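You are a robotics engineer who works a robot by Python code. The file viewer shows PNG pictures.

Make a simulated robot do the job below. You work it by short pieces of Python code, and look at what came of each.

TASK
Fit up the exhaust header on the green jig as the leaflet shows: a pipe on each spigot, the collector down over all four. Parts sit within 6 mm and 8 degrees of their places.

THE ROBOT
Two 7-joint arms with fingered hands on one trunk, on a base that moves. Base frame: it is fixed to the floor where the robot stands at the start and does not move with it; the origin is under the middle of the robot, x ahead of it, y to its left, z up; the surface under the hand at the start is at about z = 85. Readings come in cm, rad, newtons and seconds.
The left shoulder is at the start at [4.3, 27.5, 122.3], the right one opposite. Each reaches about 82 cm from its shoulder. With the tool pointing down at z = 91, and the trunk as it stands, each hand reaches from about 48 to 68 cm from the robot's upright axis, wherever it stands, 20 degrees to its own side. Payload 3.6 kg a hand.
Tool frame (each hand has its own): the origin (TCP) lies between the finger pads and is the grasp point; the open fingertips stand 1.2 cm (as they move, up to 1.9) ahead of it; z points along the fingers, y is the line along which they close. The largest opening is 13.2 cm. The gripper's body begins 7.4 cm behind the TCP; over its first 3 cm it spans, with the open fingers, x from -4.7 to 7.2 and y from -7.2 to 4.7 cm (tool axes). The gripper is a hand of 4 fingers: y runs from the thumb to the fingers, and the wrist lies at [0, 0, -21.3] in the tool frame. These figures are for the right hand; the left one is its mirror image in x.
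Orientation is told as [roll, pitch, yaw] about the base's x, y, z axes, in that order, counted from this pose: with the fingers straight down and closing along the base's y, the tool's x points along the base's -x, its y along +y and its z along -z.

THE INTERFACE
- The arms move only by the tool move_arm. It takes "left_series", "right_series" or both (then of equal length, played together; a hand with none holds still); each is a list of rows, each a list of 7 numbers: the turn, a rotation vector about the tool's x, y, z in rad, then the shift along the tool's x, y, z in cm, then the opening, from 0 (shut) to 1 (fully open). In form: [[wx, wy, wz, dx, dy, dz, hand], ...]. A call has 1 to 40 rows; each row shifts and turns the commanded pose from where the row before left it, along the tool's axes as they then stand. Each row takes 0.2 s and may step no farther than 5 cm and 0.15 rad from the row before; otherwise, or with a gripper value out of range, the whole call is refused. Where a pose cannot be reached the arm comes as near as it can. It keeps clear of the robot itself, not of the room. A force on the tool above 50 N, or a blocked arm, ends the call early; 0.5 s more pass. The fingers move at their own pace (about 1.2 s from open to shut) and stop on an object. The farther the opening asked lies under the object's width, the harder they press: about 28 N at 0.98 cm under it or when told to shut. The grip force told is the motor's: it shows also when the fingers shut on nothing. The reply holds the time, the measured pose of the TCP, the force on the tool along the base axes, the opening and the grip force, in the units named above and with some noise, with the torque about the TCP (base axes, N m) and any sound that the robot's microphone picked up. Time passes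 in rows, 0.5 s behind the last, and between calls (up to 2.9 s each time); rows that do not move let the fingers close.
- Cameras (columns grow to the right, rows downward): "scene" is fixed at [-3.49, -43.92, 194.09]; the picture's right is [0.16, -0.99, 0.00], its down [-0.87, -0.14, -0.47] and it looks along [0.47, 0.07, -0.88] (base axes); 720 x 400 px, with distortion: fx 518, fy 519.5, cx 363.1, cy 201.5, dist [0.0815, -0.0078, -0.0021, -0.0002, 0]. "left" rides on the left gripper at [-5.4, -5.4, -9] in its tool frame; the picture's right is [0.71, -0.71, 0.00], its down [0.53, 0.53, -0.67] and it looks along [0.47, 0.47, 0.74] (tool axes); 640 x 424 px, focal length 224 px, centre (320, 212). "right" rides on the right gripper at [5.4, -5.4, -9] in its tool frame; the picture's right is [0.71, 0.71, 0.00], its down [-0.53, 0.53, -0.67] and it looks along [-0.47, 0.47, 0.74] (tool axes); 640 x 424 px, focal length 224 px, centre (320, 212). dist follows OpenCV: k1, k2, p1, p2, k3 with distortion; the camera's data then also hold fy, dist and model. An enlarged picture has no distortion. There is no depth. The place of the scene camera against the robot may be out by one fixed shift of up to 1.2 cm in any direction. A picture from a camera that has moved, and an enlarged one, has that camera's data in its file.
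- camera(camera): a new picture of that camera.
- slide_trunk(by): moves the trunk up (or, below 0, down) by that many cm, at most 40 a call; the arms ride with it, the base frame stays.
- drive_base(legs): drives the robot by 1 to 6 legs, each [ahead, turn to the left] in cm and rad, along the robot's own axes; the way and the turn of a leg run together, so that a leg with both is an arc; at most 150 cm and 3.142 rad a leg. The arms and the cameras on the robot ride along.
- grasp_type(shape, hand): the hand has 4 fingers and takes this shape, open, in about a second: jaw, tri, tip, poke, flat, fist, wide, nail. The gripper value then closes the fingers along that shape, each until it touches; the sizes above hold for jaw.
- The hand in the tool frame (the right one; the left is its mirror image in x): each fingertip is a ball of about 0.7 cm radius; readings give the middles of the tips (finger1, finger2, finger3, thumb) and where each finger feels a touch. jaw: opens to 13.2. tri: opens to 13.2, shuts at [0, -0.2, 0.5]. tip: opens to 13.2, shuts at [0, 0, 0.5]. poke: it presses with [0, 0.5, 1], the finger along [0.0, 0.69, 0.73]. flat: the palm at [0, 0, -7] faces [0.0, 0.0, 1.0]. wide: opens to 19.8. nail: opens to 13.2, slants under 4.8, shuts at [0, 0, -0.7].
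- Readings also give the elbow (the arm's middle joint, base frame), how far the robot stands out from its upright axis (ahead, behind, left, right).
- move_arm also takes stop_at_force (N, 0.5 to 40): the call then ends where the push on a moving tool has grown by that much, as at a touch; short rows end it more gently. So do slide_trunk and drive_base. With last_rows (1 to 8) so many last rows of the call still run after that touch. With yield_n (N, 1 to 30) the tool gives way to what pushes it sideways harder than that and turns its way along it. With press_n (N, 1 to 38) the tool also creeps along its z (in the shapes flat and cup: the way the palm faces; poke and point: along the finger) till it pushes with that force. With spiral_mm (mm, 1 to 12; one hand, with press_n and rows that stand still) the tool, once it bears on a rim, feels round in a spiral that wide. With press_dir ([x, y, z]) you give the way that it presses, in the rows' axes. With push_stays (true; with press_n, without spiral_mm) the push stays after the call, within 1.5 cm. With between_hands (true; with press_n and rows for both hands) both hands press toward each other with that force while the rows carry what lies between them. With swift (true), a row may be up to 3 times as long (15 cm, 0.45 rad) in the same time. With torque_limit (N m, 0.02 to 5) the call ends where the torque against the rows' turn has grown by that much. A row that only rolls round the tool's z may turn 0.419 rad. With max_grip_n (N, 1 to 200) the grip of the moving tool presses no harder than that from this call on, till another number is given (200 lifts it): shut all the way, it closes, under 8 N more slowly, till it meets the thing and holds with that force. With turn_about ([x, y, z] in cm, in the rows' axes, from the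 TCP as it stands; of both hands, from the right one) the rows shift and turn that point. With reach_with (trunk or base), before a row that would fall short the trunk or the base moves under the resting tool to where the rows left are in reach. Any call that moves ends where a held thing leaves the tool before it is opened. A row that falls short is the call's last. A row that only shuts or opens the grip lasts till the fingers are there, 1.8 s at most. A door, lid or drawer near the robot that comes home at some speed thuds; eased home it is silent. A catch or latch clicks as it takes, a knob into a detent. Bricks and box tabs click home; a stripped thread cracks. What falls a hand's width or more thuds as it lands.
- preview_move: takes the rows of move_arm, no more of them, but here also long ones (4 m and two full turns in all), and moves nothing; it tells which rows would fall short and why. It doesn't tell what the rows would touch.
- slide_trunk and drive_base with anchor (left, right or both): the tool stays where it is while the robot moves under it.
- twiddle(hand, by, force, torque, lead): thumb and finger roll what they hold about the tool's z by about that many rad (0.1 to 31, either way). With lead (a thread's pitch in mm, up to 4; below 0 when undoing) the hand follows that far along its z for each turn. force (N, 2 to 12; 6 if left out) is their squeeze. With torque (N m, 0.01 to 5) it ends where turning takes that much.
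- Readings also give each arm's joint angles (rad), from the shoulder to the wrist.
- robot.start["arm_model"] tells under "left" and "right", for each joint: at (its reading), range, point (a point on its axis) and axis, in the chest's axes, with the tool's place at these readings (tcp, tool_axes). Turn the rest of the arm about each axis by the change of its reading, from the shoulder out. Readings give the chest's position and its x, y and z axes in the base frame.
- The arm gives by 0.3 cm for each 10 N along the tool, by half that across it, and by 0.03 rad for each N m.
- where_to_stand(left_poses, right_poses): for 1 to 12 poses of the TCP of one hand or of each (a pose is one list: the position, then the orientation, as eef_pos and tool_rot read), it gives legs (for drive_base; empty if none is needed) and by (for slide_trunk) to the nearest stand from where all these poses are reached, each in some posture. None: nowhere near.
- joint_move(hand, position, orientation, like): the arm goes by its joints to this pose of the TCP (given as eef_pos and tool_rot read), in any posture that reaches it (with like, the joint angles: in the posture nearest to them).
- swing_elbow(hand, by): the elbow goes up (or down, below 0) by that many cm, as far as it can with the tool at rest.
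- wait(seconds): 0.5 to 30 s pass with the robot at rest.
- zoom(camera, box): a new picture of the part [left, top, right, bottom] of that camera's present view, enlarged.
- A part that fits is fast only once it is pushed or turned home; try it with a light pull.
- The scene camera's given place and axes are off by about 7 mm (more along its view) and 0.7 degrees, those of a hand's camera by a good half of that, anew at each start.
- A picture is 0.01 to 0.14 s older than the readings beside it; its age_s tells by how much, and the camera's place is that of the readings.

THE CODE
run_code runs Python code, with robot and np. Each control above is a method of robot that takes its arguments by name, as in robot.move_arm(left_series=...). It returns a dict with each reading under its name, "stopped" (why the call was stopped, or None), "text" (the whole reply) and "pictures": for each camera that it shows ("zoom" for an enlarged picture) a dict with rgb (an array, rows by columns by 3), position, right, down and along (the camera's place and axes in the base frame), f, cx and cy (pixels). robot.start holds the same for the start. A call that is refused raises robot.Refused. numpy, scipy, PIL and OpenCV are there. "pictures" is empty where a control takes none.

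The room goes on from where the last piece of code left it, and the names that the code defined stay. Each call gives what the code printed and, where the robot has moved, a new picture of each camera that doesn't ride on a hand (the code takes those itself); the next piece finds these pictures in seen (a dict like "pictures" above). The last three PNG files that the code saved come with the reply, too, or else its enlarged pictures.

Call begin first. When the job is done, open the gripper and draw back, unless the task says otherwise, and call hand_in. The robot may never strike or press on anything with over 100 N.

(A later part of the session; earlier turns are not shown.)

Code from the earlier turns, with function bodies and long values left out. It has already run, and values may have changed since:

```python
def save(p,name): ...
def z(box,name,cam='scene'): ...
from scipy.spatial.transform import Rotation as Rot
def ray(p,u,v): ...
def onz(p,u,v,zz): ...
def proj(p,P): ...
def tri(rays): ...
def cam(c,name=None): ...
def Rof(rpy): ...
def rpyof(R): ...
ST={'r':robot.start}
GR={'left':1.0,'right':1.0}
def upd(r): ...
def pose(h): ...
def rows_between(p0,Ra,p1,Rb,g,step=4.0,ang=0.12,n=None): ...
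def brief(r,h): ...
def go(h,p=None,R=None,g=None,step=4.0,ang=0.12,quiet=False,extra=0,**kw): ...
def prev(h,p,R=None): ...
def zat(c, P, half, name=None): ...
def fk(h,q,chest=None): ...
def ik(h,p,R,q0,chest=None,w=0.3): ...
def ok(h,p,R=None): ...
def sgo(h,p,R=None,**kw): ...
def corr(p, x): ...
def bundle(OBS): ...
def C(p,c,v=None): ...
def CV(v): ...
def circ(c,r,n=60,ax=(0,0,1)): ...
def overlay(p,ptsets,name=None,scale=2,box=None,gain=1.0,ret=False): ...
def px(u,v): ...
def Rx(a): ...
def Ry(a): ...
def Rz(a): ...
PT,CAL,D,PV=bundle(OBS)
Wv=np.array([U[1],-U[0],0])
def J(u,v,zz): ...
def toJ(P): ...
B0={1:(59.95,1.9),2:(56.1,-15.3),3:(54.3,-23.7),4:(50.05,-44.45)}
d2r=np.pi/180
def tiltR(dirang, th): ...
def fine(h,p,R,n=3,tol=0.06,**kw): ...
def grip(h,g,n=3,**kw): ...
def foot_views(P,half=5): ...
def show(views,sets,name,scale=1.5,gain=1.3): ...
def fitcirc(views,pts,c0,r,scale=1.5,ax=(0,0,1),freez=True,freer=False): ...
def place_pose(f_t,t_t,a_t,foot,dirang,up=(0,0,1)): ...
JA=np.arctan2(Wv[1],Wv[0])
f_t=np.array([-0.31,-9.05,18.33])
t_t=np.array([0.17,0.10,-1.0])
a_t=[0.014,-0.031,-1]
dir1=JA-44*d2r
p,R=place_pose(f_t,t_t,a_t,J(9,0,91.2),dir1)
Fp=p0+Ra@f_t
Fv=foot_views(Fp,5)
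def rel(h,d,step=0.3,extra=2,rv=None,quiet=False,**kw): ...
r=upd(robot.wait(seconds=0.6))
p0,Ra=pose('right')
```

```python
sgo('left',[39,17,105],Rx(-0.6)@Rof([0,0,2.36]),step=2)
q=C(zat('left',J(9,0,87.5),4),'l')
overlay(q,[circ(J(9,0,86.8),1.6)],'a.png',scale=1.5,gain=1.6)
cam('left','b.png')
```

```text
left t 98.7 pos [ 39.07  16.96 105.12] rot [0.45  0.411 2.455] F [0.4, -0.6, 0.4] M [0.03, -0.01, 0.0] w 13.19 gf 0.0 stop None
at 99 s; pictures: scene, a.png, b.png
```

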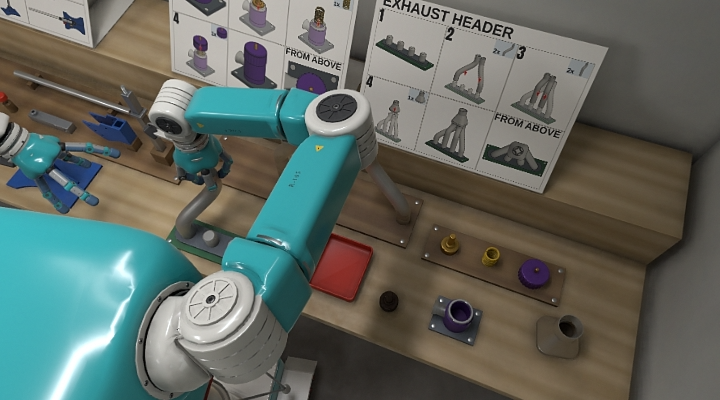

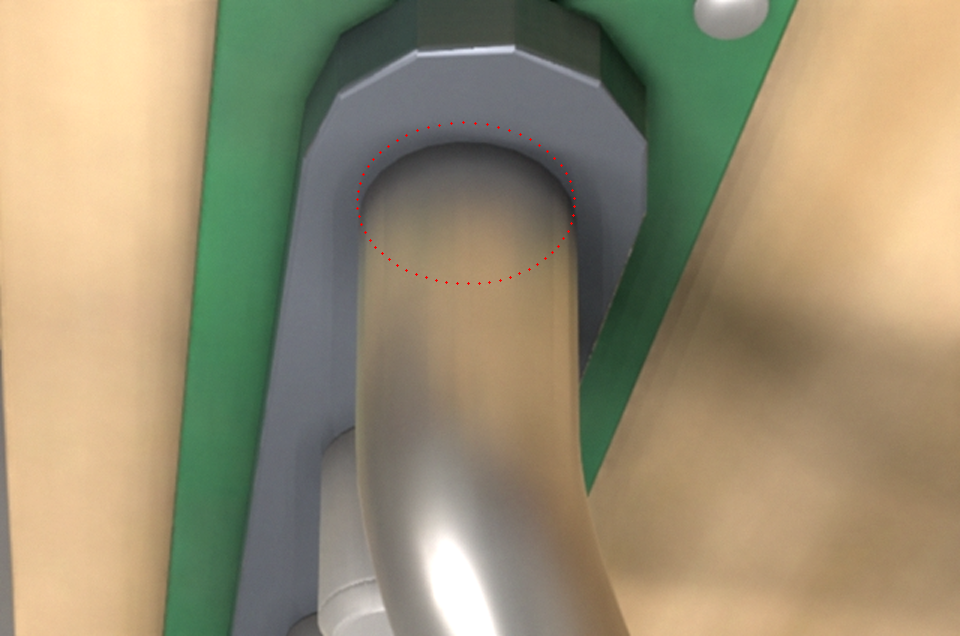

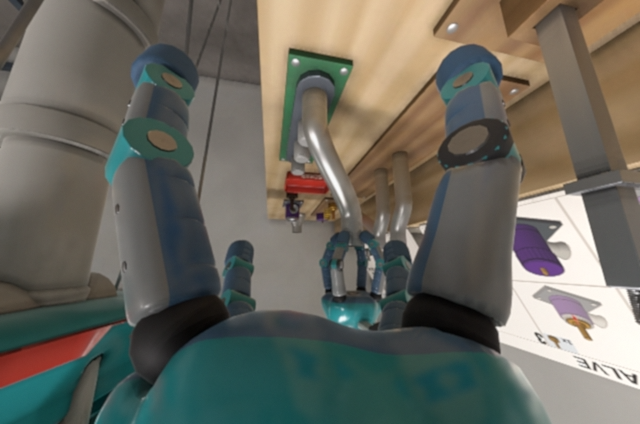

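```python
for g in (0.2,0.27,0.33,0.42): 
    GR['right']=g;r=upd(robot.move_arm(right_series=[[0,0,0,0,0,0,g]]*2))
brief(r,'right')
rel('right',[0,0,5],step=1.0,stop_at_force=5)
Tg=J(2.1,6.9,106.1)
Tv={'right':C(zat('right',Tg,4),'r'),'left':C(zat('left',Tg,6),'l'),'scene':C(zat('scene',Tg,6),'s')}
show(Tv,[circ(Tg,1.5)],['a.png','b.png','c.png'])
```

```text
right t 102.2 pos [ 43.63  -5.46 105.1 ] rot [-0.029  0.018 -2.569] F [-0.1, -0.7, 0.0] M [-0.02, -0.03, 0.01] w 5.52 gf 0.0 stop None
right t 104.8 pos [ 43.67  -5.5  110.21] rot [-0.029  0.018 -2.569] F [-0.2, 0.0, -0.1] M [0.06, 0.0, -0.01] w 5.53 gf 0.1 stop None
   meanF [-0.16, 0.37, -0.17]
at 105 s; pictures: scene, a.png, b.png, c.png
```

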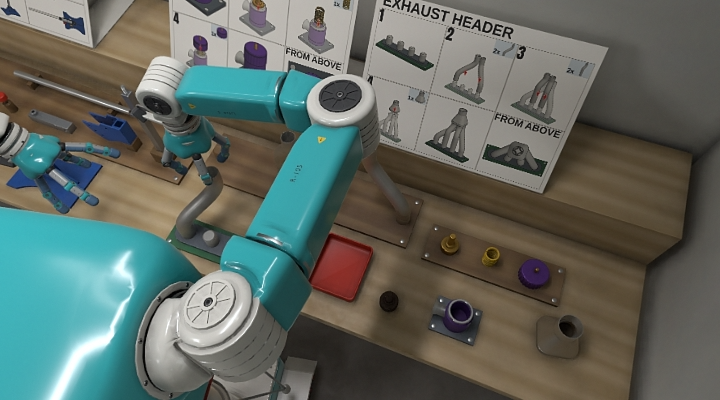

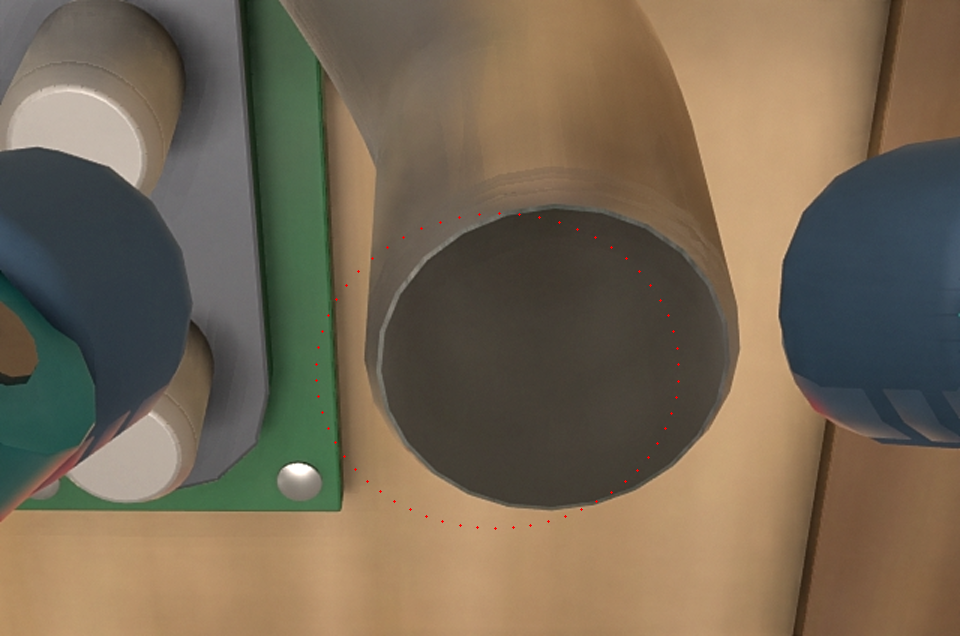

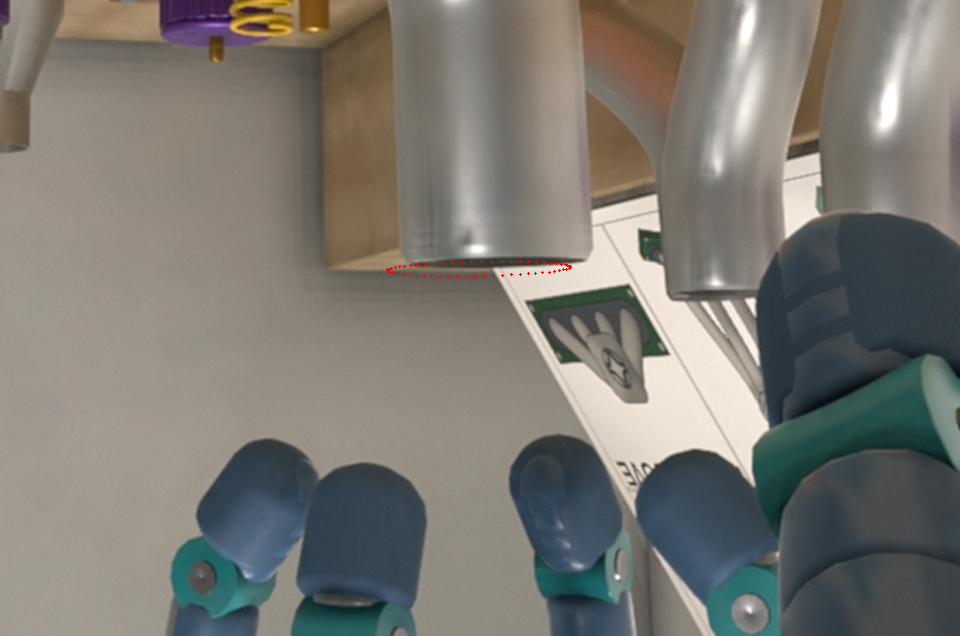

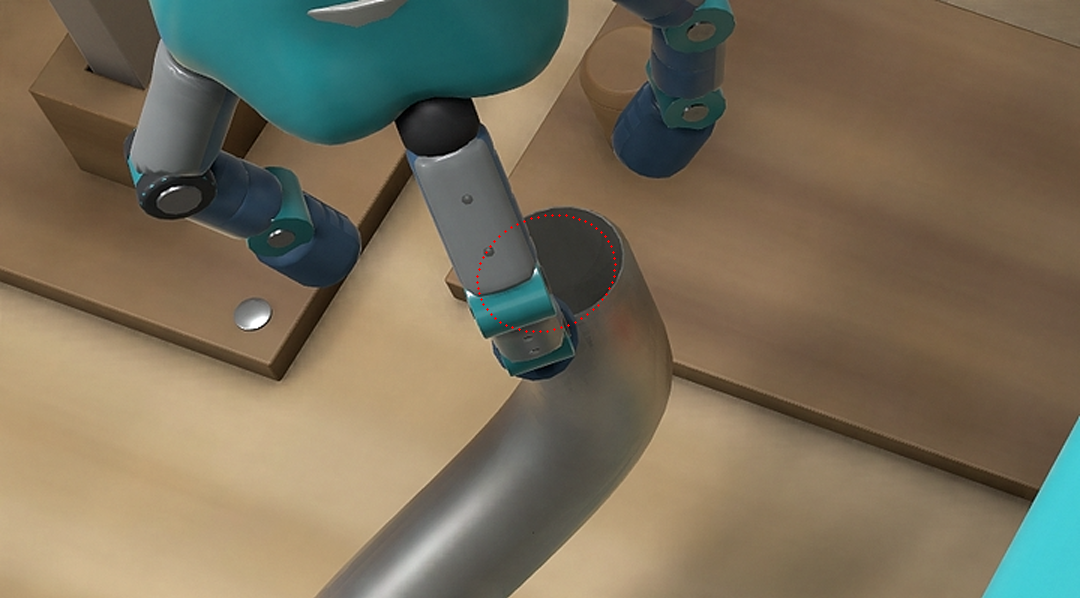

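```python
TP={}
TP[1]=fitcirc(Tv,{'right':[(378,360),(555,206),(731,350),(550,510),(439,243),(680,458)],'left':[(404,262),(497,267),(589,259),(497,257)],'scene':[(565,207),(623,255),(590,307)]},Tg,1.5)
T4=PT['T4'];dr4=np.arctan2(T4[1]-B0[4][1],T4[0]-B0[4][0]);print(dr4/d2r)
# final yaw 33 deg with offset direction JA+46
y4=33*d2r+(dr4-(JA+46*d2r))
R4=tiltR(dr4,0.045)@Rof([0,0,y4])
sgo('right',[44,-8,114],[0,0,213*d2r],g=0.48,quiet=True)
sgo('right',[50,-30,114],[0,0,y4],quiet=True)
sgo('right',T4-R4[:,2]*3.5,R4,step=2.5)
q=zat('right',T4,5);qc=C(q,'r')
overlay(qc,[circ(T4,1.5,ax=-R4[:,2])],'a.png',scale=1.5)
cam('right','b.png');print(ST['r']['right_joint angles'])
```

```text
fit [ 44.23  -5.67 105.94   1.5 ] J [  2.11   7.35 105.94] res [-4.8 -2.4  0.2 -4.2 -2.1 -3.5  5.8  0.5 -0.4 -3.8 -3.  -1.9 -0.1]
57.82148834268401
right t 112.0 pos [ 55.69 -35.13 108.24] rot [-0.004  0.038  0.997] F [-0.3, 0.3, 0.3] M [0.02, -0.03, -0.01] w 6.35 gf 0.1 stop None
[1.244, 1.08, -1.368, 1.48, -1.576, 1.367, 1.223]
at 112 s; pictures: scene, a.png, b.png
```

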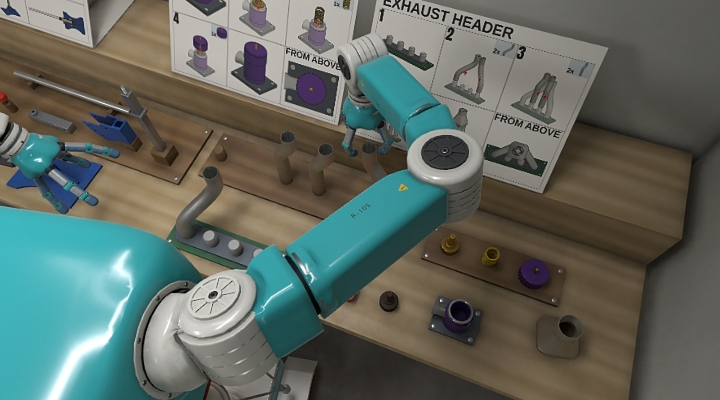

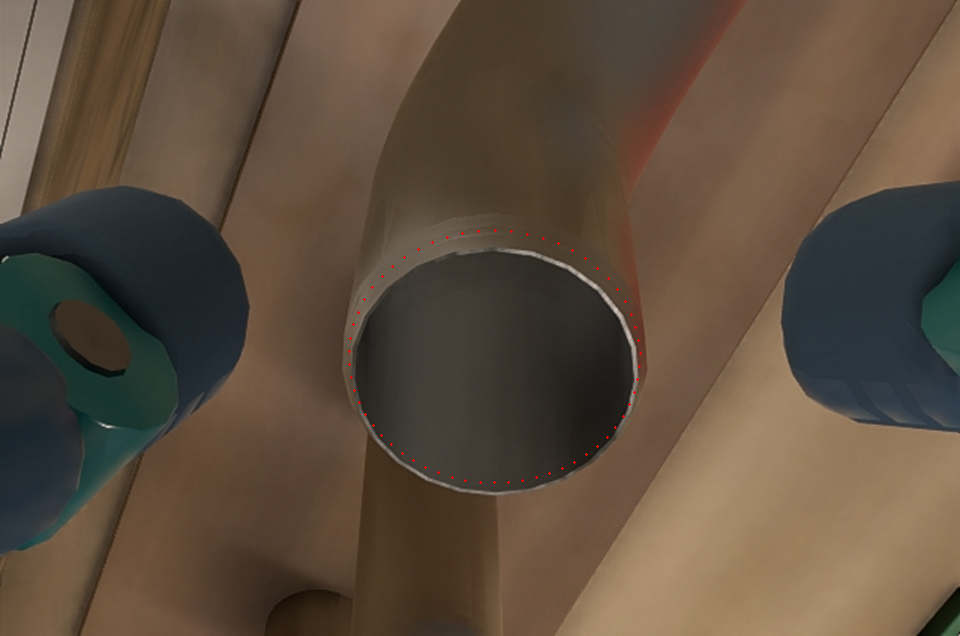

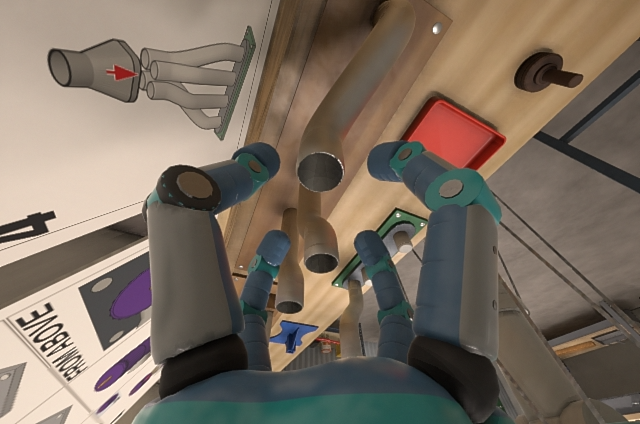

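```python
G4=T4+R4[:,2]*0.8+np.array([0,0.05,0])
r=go('right',G4,R4,step=1.0,stop_at_force=5)
fine('right',G4,R4,n=1)
r=grip('right',0.0,n=5,max_grip_n=30);print(r.get('right_touch'))
rel('right',[0,0,1.5],step=0.4,stop_at_force=10)
r=rel('right',[0,0,7.5],step=0.8,stop_at_force=10,extra=3)
print(r['right_fingertips'],r.get('right_touch'))
cam('right','a.png')
```

```text
right t 114.2 pos [ 55.83 -35.29 103.88] rot [-0.001  0.045  0.998] F [0.5, -0.5, 0.0] M [-0.01, 0.03, -0.01] w 6.35 gf 0.0 stop None
right t 114.6 pos [ 55.54 -35.81 103.83] rot [-0.002  0.047  0.989] F [-0.2, -0.3, 0.9] M [-0.04, 0.01, 0.03] w 6.35 gf 0.0 stop None
right t 117.4 pos [ 55.57 -35.69 103.64] rot [-0.002  0.046  0.991] F [0.0, 0.4, 0.7] M [0.07, -0.02, 0.03] w 2.87 gf 21.0 stop None
[[1.79, 0.0, 0.37], [-0.06, 1.79, 0.48], [-2.09, 0.03, 0.52], [0.05, -2.09, 0.51]]
[[1.38, -0.17, 0.37], [-0.12, 1.39, 0.52], [-1.8, -0.1, 0.4], [-0.13, -1.67, 0.51]]
right t 119.9 pos [ 55.7  -35.79 105.25] rot [0.001 0.045 0.992] F [0.1, 0.5, -2.2] M [0.05, -0.05, 0.01] w 2.87 gf 28.2 stop None
   meanF [0.12, -0.19, -2.33]
right t 124.0 pos [ 55.7  -35.63 112.93] rot [0.001 0.053 0.99 ] F [-0.8, 0.2, -2.3] M [0.08, -0.06, 0.0] w 2.94 gf 27.9 stop None
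   meanF [-0.16, 0.06, -2.38]
[[1.76, -0.06, 0.42], [0.02, 1.83, 0.44], [-2.09, 0.03, 0.52], [-0.03, -2.02, 0.4]] [[1.42, -0.16, 0.35], [-0.09, 1.44, 0.44], [-1.77, -0.04, 0.42], [-0.2, -1.68, 0.4]]
at 124 s; pictures: scene, a.png
```

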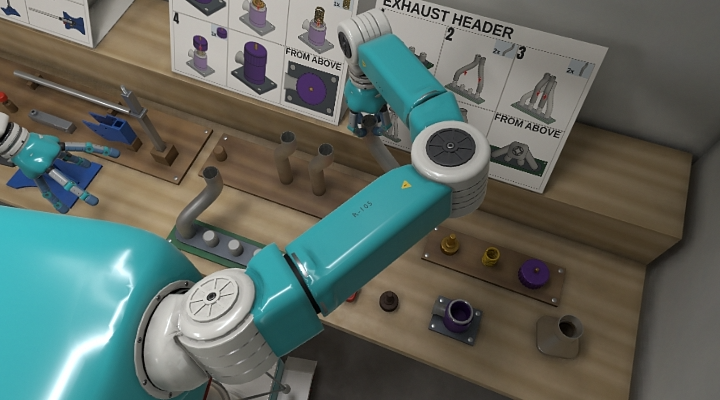

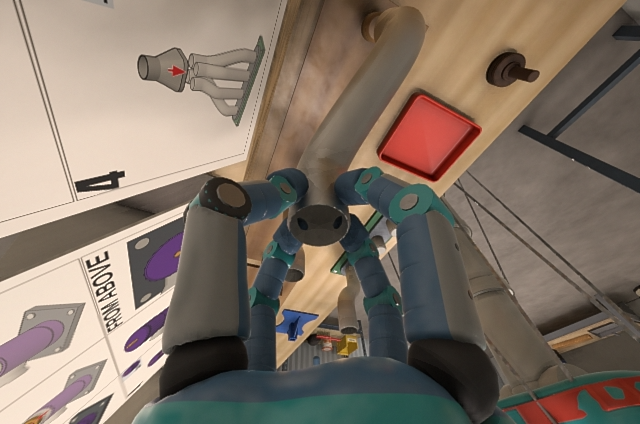

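```python
Rp=Rof([0,0,33*d2r])
sgo('right',[45,-34,113],Rp,step=2.5,ang=0.06,quiet=True)
sgo('right',J(-2.4,6.9,112.3),Rp,step=2.5)
sgo('left',[32,15,105],Rz(0.15)@Rx(-0.6)@Rof([0,0,2.36]),step=2)
p0,Ra=pose('right')
Fp=J(-9,0,94.1)
Fv={c:C(zat(c,Fp,5),c) for c in ('left','right')}
Fv['top']=C(zat('right',p0+[0,0,0.9],4),'r')
Tg=p0+Ra@np.array([-0.17,-0.1,-1.0])
show(Fv,[circ(Fp,1.6),circ(J(-9,0,90.4),1.17),circ(Tg,1.5)],['a.png','b.png','c.png'])
print(ST['r']['right_joint angles'],ST['r']['left_joint angles'])
```

```text
right t 128.4 pos [ 42.63 -10.08 111.92] rot [0.    0.003 0.571] F [-1.3, 0.6, -2.9] M [0.05, -0.1, 0.04] w 2.94 gf 28.0 stop None
left t 129.7 pos [ 31.97  15.02 105.  ] rot [0.451 0.41  2.606] F [0.0, 0.1, -0.6] M [0.07, 0.01, 0.0] w 13.19 gf 0.0 stop None
[1.428, 0.716, -1.37, 1.96, -1.625, 1.452, 2.522] [0.787, 1.215, -1.297, 2.456, -2.129, 0.787, 2.389]
at 130 s; pictures: scene, a.png, b.png, c.png
```

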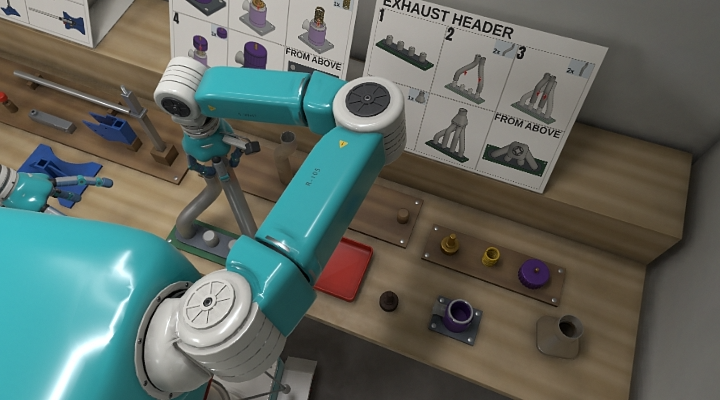

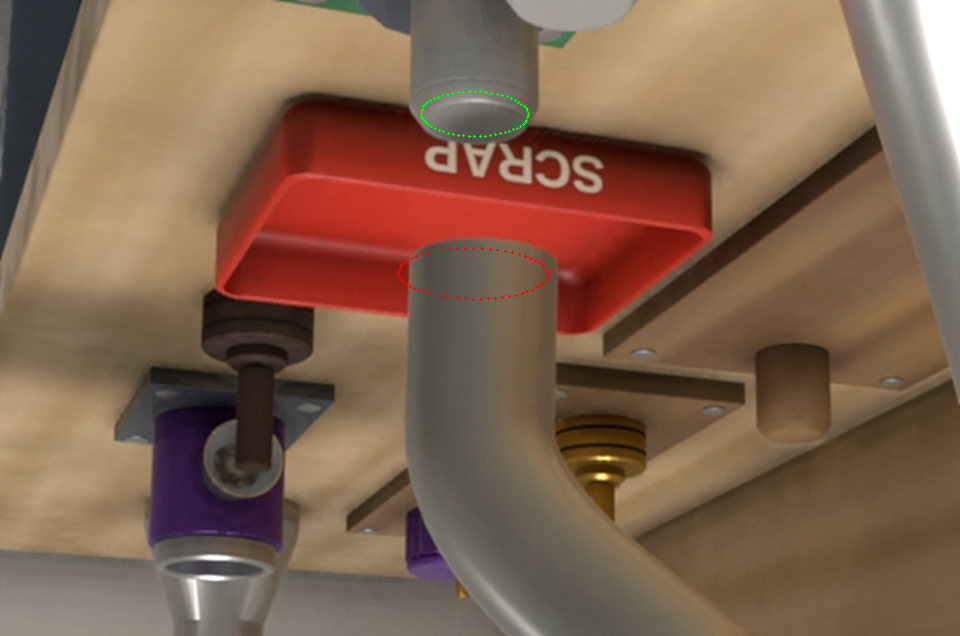

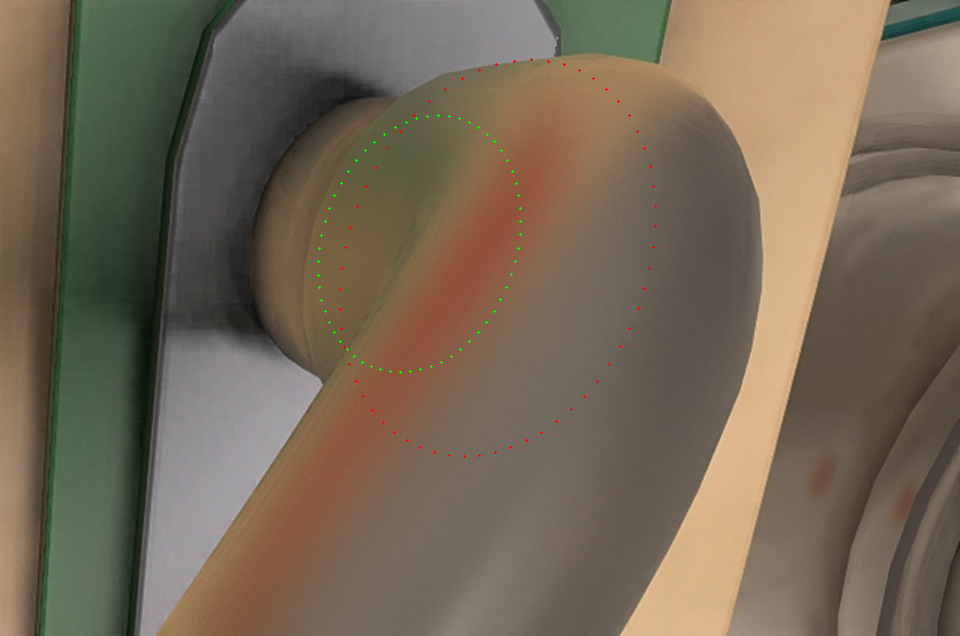

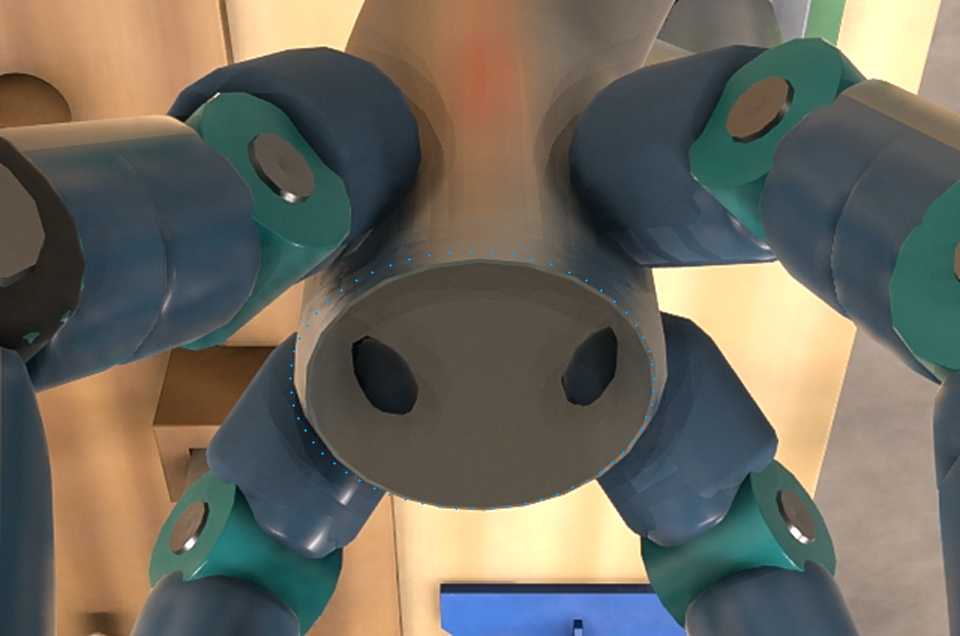

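```python
F=fitcirc(Fv,{'left':[(409,264),(440,243),(484,237),(530,245),(558,265)],'right':[(445,73),(395,100),(350,148),(318,213),(305,280),(308,345)]},Fp,1.6)
p0,Ra=pose('right');f_t=Ra.T@(F-p0);t_t=np.array([-0.13,-0.05,-1.05]);print(f_t,np.linalg.norm(f_t-t_t))
def axis_from(f_t,t_t,d,L=19.05):
    w=t_t-f_t;h=np.array([w[0],w[1],0]);hn=np.linalg.norm(h);h/=hn
    th=np.arctan2(hn,-w[2])-np.arctan2(d,L);print('tilt deg',th/d2r)
    return h*np.sin(th)+np.array([0,0,-np.cos(th)])
a_t=axis_from(f_t,t_t,9.76)
dir4=JA+44.5*d2r
p,R=place_pose(f_t,t_t,a_t,J(-9,0,91.2),dir4);print(p,rpyof(R),toJ(p+R@t_t))
go('right',p,R,step=1.0,ang=0.03,stop_at_force=5);fine('right',p,R,n=1)
p0,Ra=pose('right');Fp=p0+Ra@f_t;print(toJ(Fp))
Fv={c:C(zat(c,Fp,5),c) for c in ('left','right')}
Fv['t']=C(zat('left',p0,7),'l')
show(Fv,[circ(Fp,1.6),circ(J(-9,0,90.4),1.17)],['a.png','b.png','c.png'])
```

```text
fit [ 35.04 -15.05  93.84   1.6 ] J [-8.98  0.32 93.84] res [ 2.8  0.   0.4 -1.6 -2.5 -1.3  0.2  1.   0.8  0.2  1.1]
[ 9.01888224 -0.07026251 18.10102763] 21.224144654918387
tilt deg -1.5927716778145529
[ 42.73472927  -9.85085191 109.04334561] [-6.15838618e-05  2.77990418e-02  5.64298540e-01] [ -2.21682249   6.90261158 110.08932959]
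right t 131.3 pos [ 42.88  -9.74 109.23] rot [-0.004  0.029  0.565] F [0.2, -0.7, -3.2] M [0.08, -0.07, -0.01] w 2.94 gf 27.7 stop None
right t 132.2 pos [ 42.69  -9.75 108.99] rot [-0.003  0.029  0.565] F [0.1, -0.1, -3.3] M [0.08, -0.06, 0.01] w 2.94 gf 27.7 stop None
[-8.96841293e+00 -3.81512134e-02  9.11583864e+01]
at 132 s; pictures: scene, a.png, b.png, c.png
```

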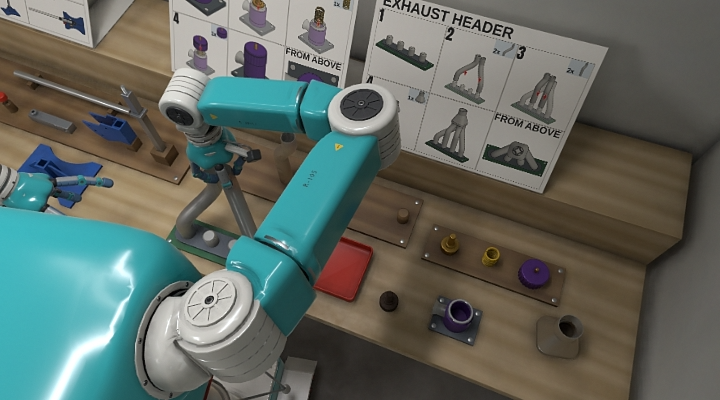

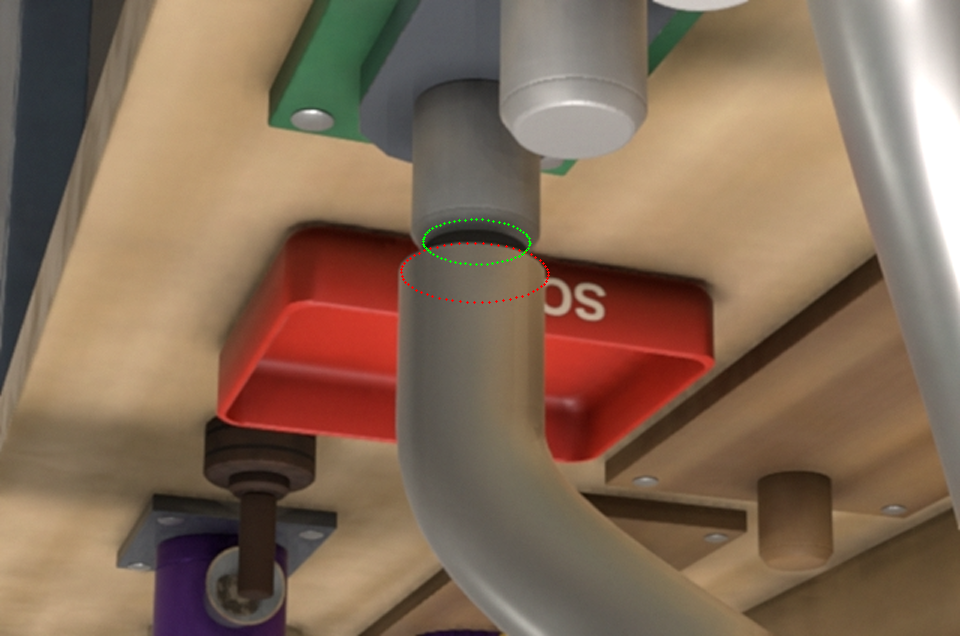

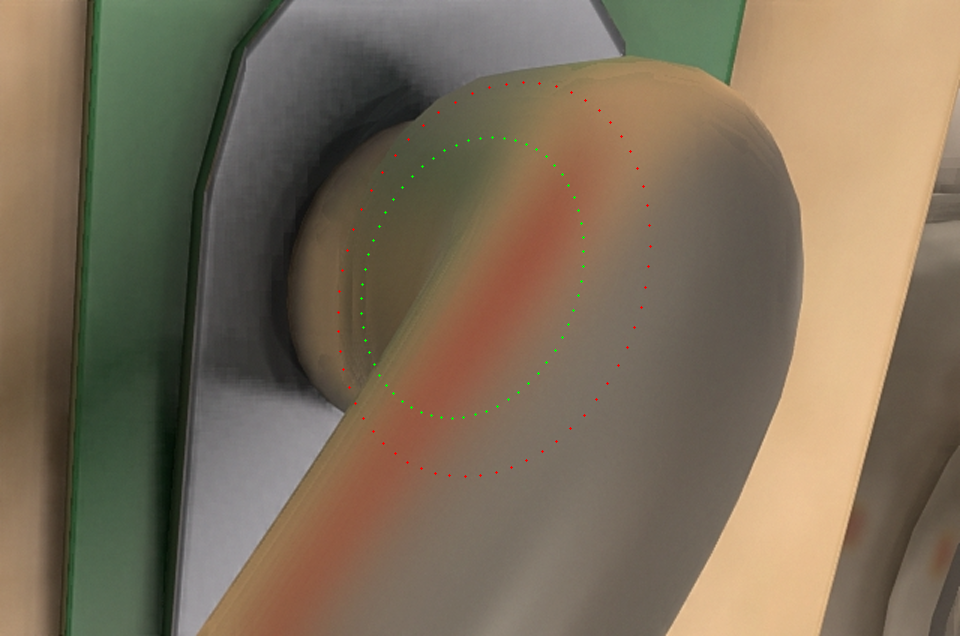

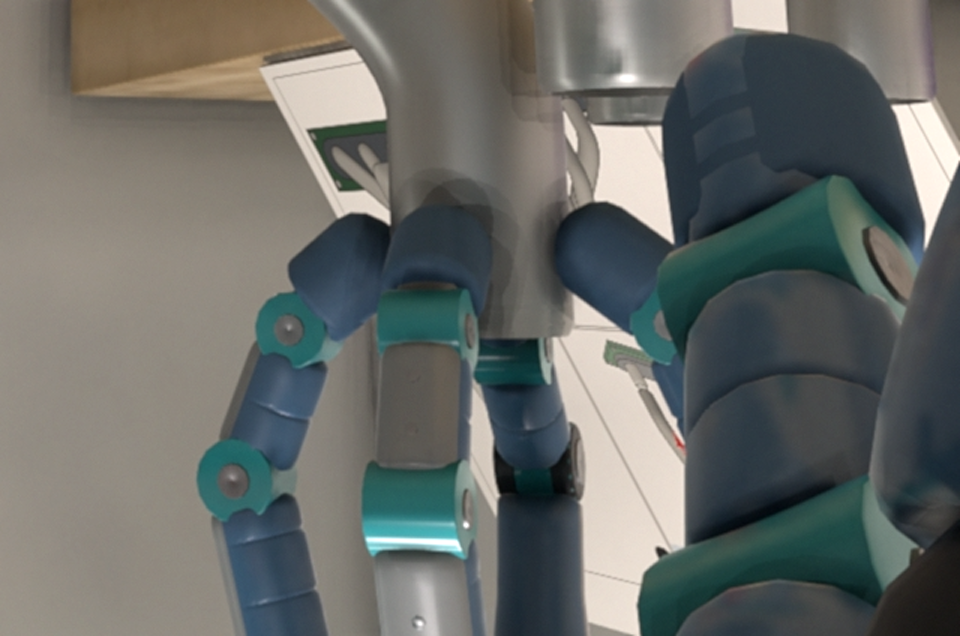

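```python
rel('right',[0.08,0,-0.2],quiet=True)
for dz in (1.2,1.0,1.0,1.4):
    r=rel('right',[0,0,-dz],step=0.2,extra=3 if dz<1.3 else 0,stop_at_force=5)
    p0,Ra=pose('right');print('   foot',np.round(toJ(p0+Ra@f_t),2))
    if r['stopped']:break
r=upd(robot.wait(seconds=0.6));print(r.get('right_mean force'))
q=zat('left',J(-9,0,88),5,'a.png');cam('right','b.png')
```

```text
right t 135.8 pos [ 42.67  -9.74 107.59] rot [-0.003  0.025  0.563] F [-0.5, 0.0, -2.5] M [0.07, -0.06, -0.03] w 2.95 gf 28.3 stop None
   meanF [-0.04, -0.02, -2.5]
   foot [-8.900e+00 -2.000e-02  8.972e+01]
right t 137.9 pos [ 42.82  -9.78 106.53] rot [-0.003  0.028  0.563] F [-0.6, -0.2, -2.5] M [0.05, -0.12, 0.0] w 2.95 gf 27.7 stop None
   meanF [0.03, 0.17, -2.6]
   foot [-8.94  0.09 88.69]
right t 140.0 pos [ 42.79  -9.82 105.64] rot [-0.003  0.028  0.563] F [-1.0, 0.3, -2.1] M [0.05, -0.08, 0.0] w 2.95 gf 28.3 stop None
   meanF [-0.02, 0.49, -2.22]
   foot [-8.99e+00  7.00e-02  8.78e+01]
right t 141.8 pos [ 42.9   -9.7  105.18] rot [-0.003  0.028  0.563] F [0.7, 1.6, -0.6] M [0.06, -0.02, 0.0] w 2.96 gf 27.8 stop stopped in row 6 (right hand): the force on the tool changed by as much as was asked; the commanded pose now lies on the row's line, as far along as the tool got
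   meanF None
   foot [-8.85  0.16 87.34]
[1.08, 0.54, 0.03]
at 142 s; pictures: scene, a.png, b.png
```

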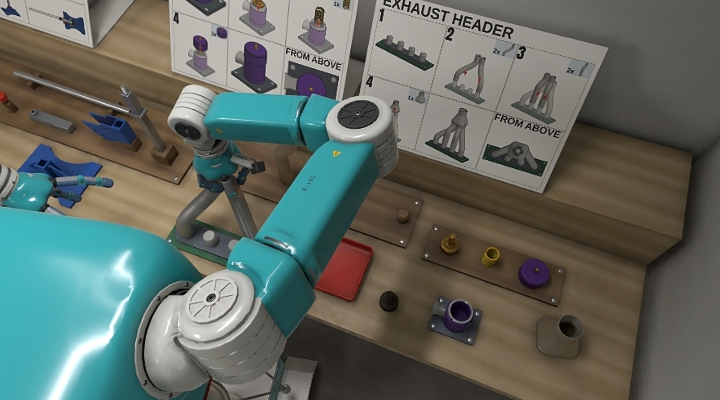

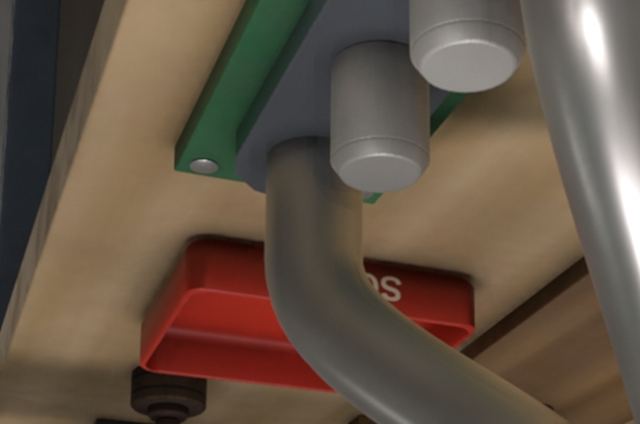

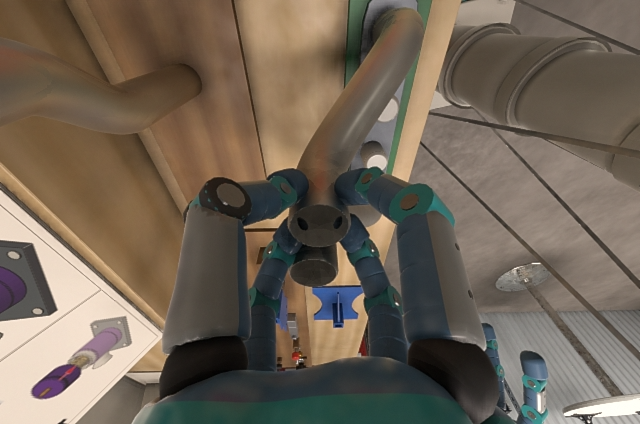

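```python
def turn_about(h,c,ang,n=3,**kw):
    p0,Ra=pose(h);Q=Rz(ang);p1=np.array(c)+Q@(p0-np.array(c));p1[2]=p0[2]
    rows=rows_between(p0,Ra,p1,Q@Ra,GR[h],n=n)+[[0,0,0,0,0,0,GR[h]]]*2
    r=upd(robot.move_arm(**{h+'_series':rows},**kw));brief(r,h);return r
turn_about('right',J(-9,0,90),1.3*d2r,stop_at_force=5)
def release(h,gs=(0.22,0.27,0.32)):
    for g in gs:
        GR[h]=g;r=upd(robot.move_arm(**{h+'_series':[[0,0,0,0,0,0,g]]*2}))
    brief(r,h);print(r[h+'_fingertips'],r.get(h+'_touch'))
release('right')
rel('right',[0,0,3],step=0.6,stop_at_force=4)
GR['right']=0.7
rel('right',[0,0,3],step=1.0)
Tg=J(0,7.1,106)
Tv={'right':C(zat('right',Tg,6),'r'),'scene':C(zat('scene',Tg,6),'s')}
show(Tv,[circ(TP[1],1.5),circ(J(-1.8,7.1,105.95),1.5)],['a.png','b.png','c.png'])
```

```text
right t 143.9 pos [ 42.91  -9.58 105.12] rot [0.003 0.027 0.589] F [0.5, -0.3, -0.1] M [0.03, -0.05, 0.02] w 2.96 gf 28.4 stop None
right t 146.2 pos [ 42.62  -9.51 105.1 ] rot [0.004 0.027 0.589] F [0.2, -0.5, 1.0] M [-0.03, 0.0, -0.01] w 4.14 gf 0.0 stop None
[[2.59, 0.01, 0.46], [-0.08, 2.72, 0.51], [-2.78, -0.05, 0.43], [-0.03, -2.65, 0.46]] None
right t 147.9 pos [ 42.64  -9.61 107.96] rot [0.004 0.027 0.589] F [0.6, -0.7, 0.4] M [-0.02, -0.01, 0.0] w 4.16 gf 0.0 stop None
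   meanF [0.2, 0.14, 0.04]
right t 149.0 pos [ 42.59  -9.64 111.03] rot [0.004 0.027 0.588] F [-0.3, 0.5, -0.2] M [-0.01, 0.01, 0.03] w 9.09 gf 0.0 stop None
   meanF [-0.17, 0.27, -0.14]
at 149 s; pictures: scene, a.png, b.png
```

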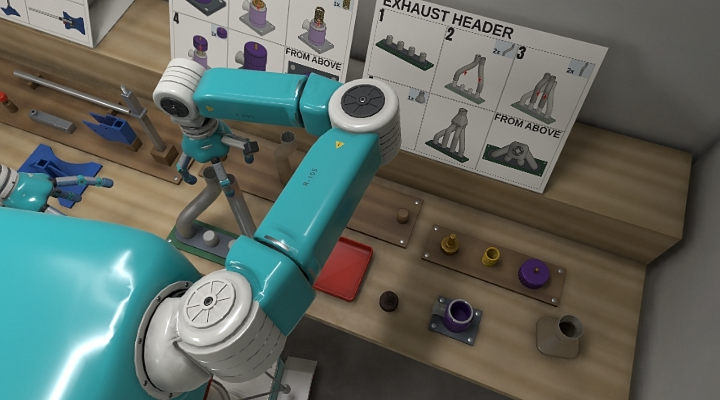

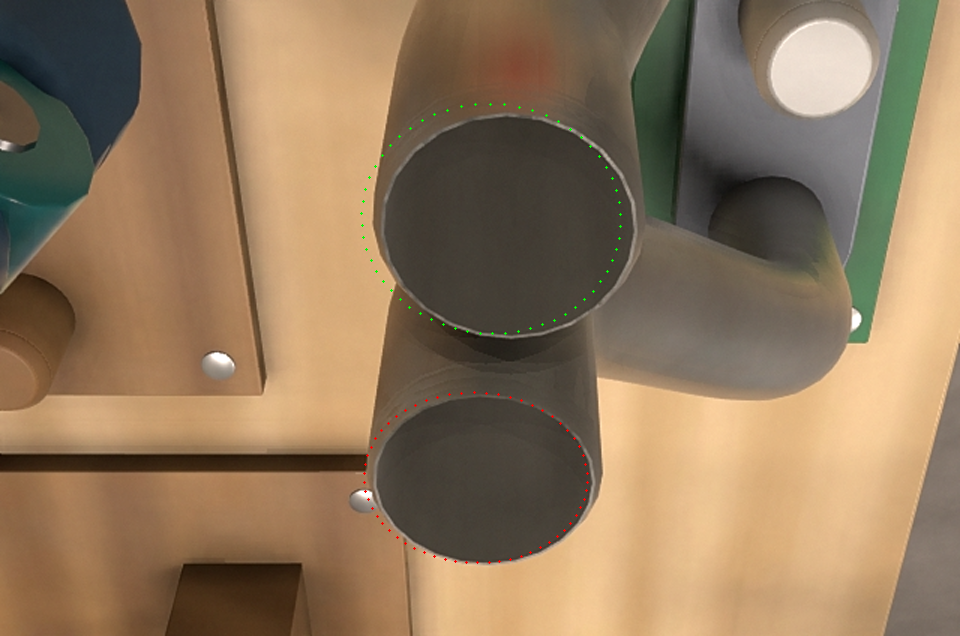

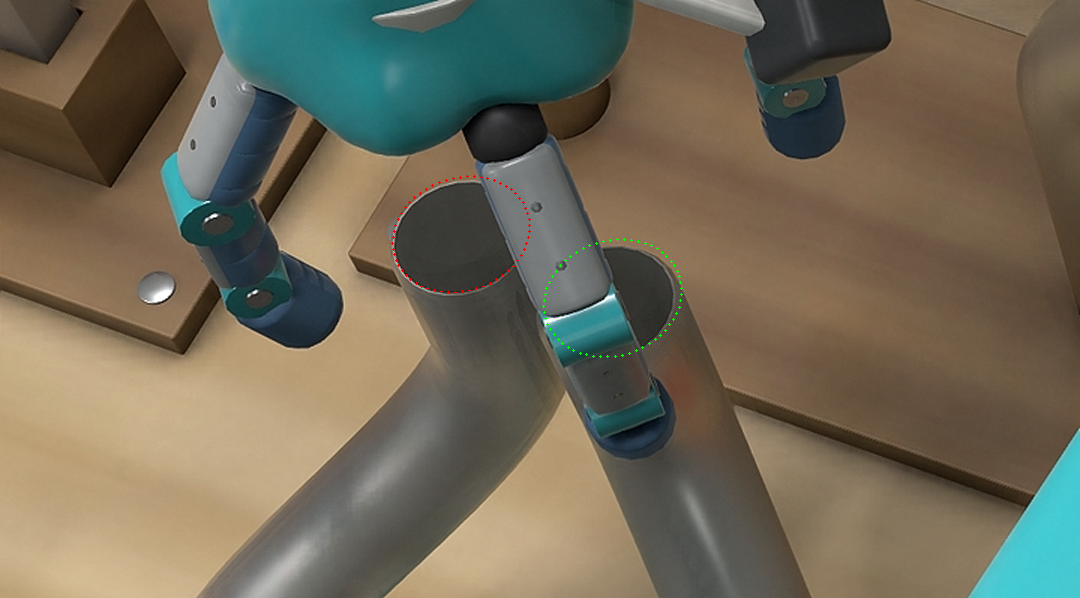

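```python
T2=PT['T2'];dr2=np.arctan2(T2[1]-B0[2][1],T2[0]-B0[2][0]);print(dr2/d2r)
y2=213*d2r+(dr2-(JA-21.3*d2r));print(y2/d2r)
R2=Rof([0,0,y2])
sgo('right',[45,-12,114],[0,0,60*d2r],g=0.48,quiet=True)
sgo('right',[53,-18,113],R2,quiet=True)
sgo('right',T2+[0,0,3.5],R2,step=2.5)
q=zat('right',T2,5);qc=C(q,'r')
overlay(qc,[circ(T2,1.5)],'a.png',scale=1.5)
cam('right','b.png');print(ST['r']['right_joint angles'])
```

```text
-100.29589688671933
146.04523357692685
right t 154.4 pos [ 55.37 -18.34 108.46] rot [-1.000e-03  4.000e-03  2.551e+00] F [0.3, 1.4, 0.1] M [0.0, 0.01, -0.01] w 6.29 gf 0.0 stop None
[1.337, 0.763, -1.36, 1.496, -1.63, 1.403, 0.014]
at 154 s; pictures: scene, a.png, b.png
```

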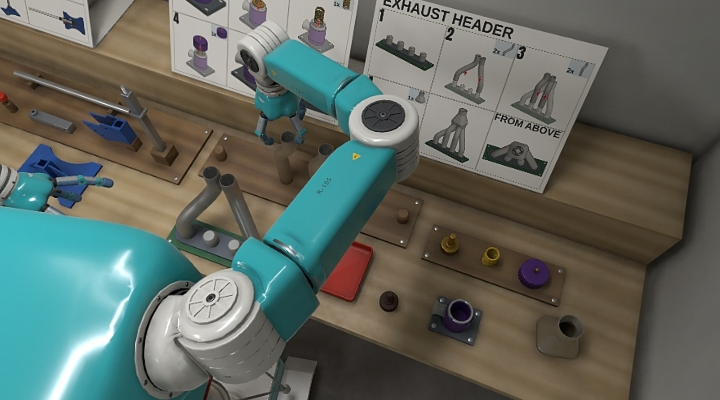

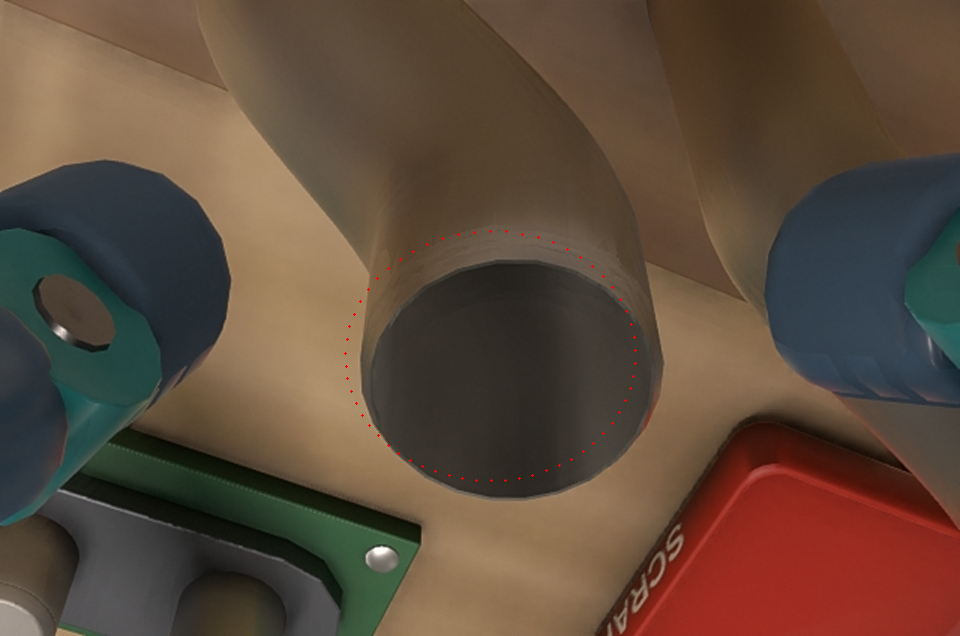

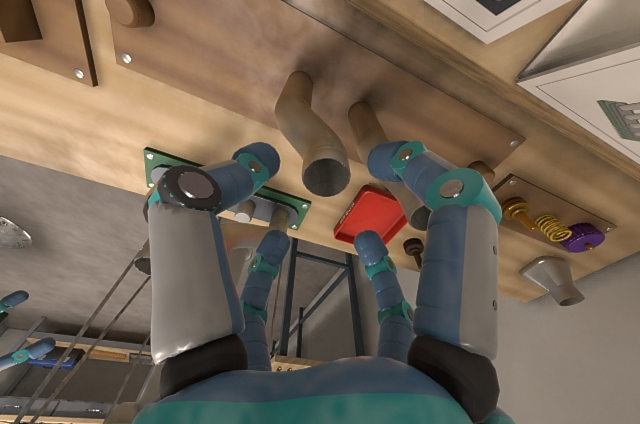

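```python
for i in range(3):
    r=upd(robot.wait(seconds=0.5));print(r['right_eef_pos'],r['right_tool_rot'])
Tv={'right':C(zat('right',T2,5),'r'),'scene':C(zat('scene',T2,6),'s')}
show(Tv,[circ(T2,1.5)],['a.png','b.png'])
```

```text
[55.34, -18.36, 108.46] [-0.001, 0.006, 2.551]
[55.34, -18.36, 108.48] [-0.001, 0.006, 2.55]
[55.35, -18.37, 108.48] [-0.001, 0.006, 2.55]
at 156 s; pictures: scene, a.png, b.png
```

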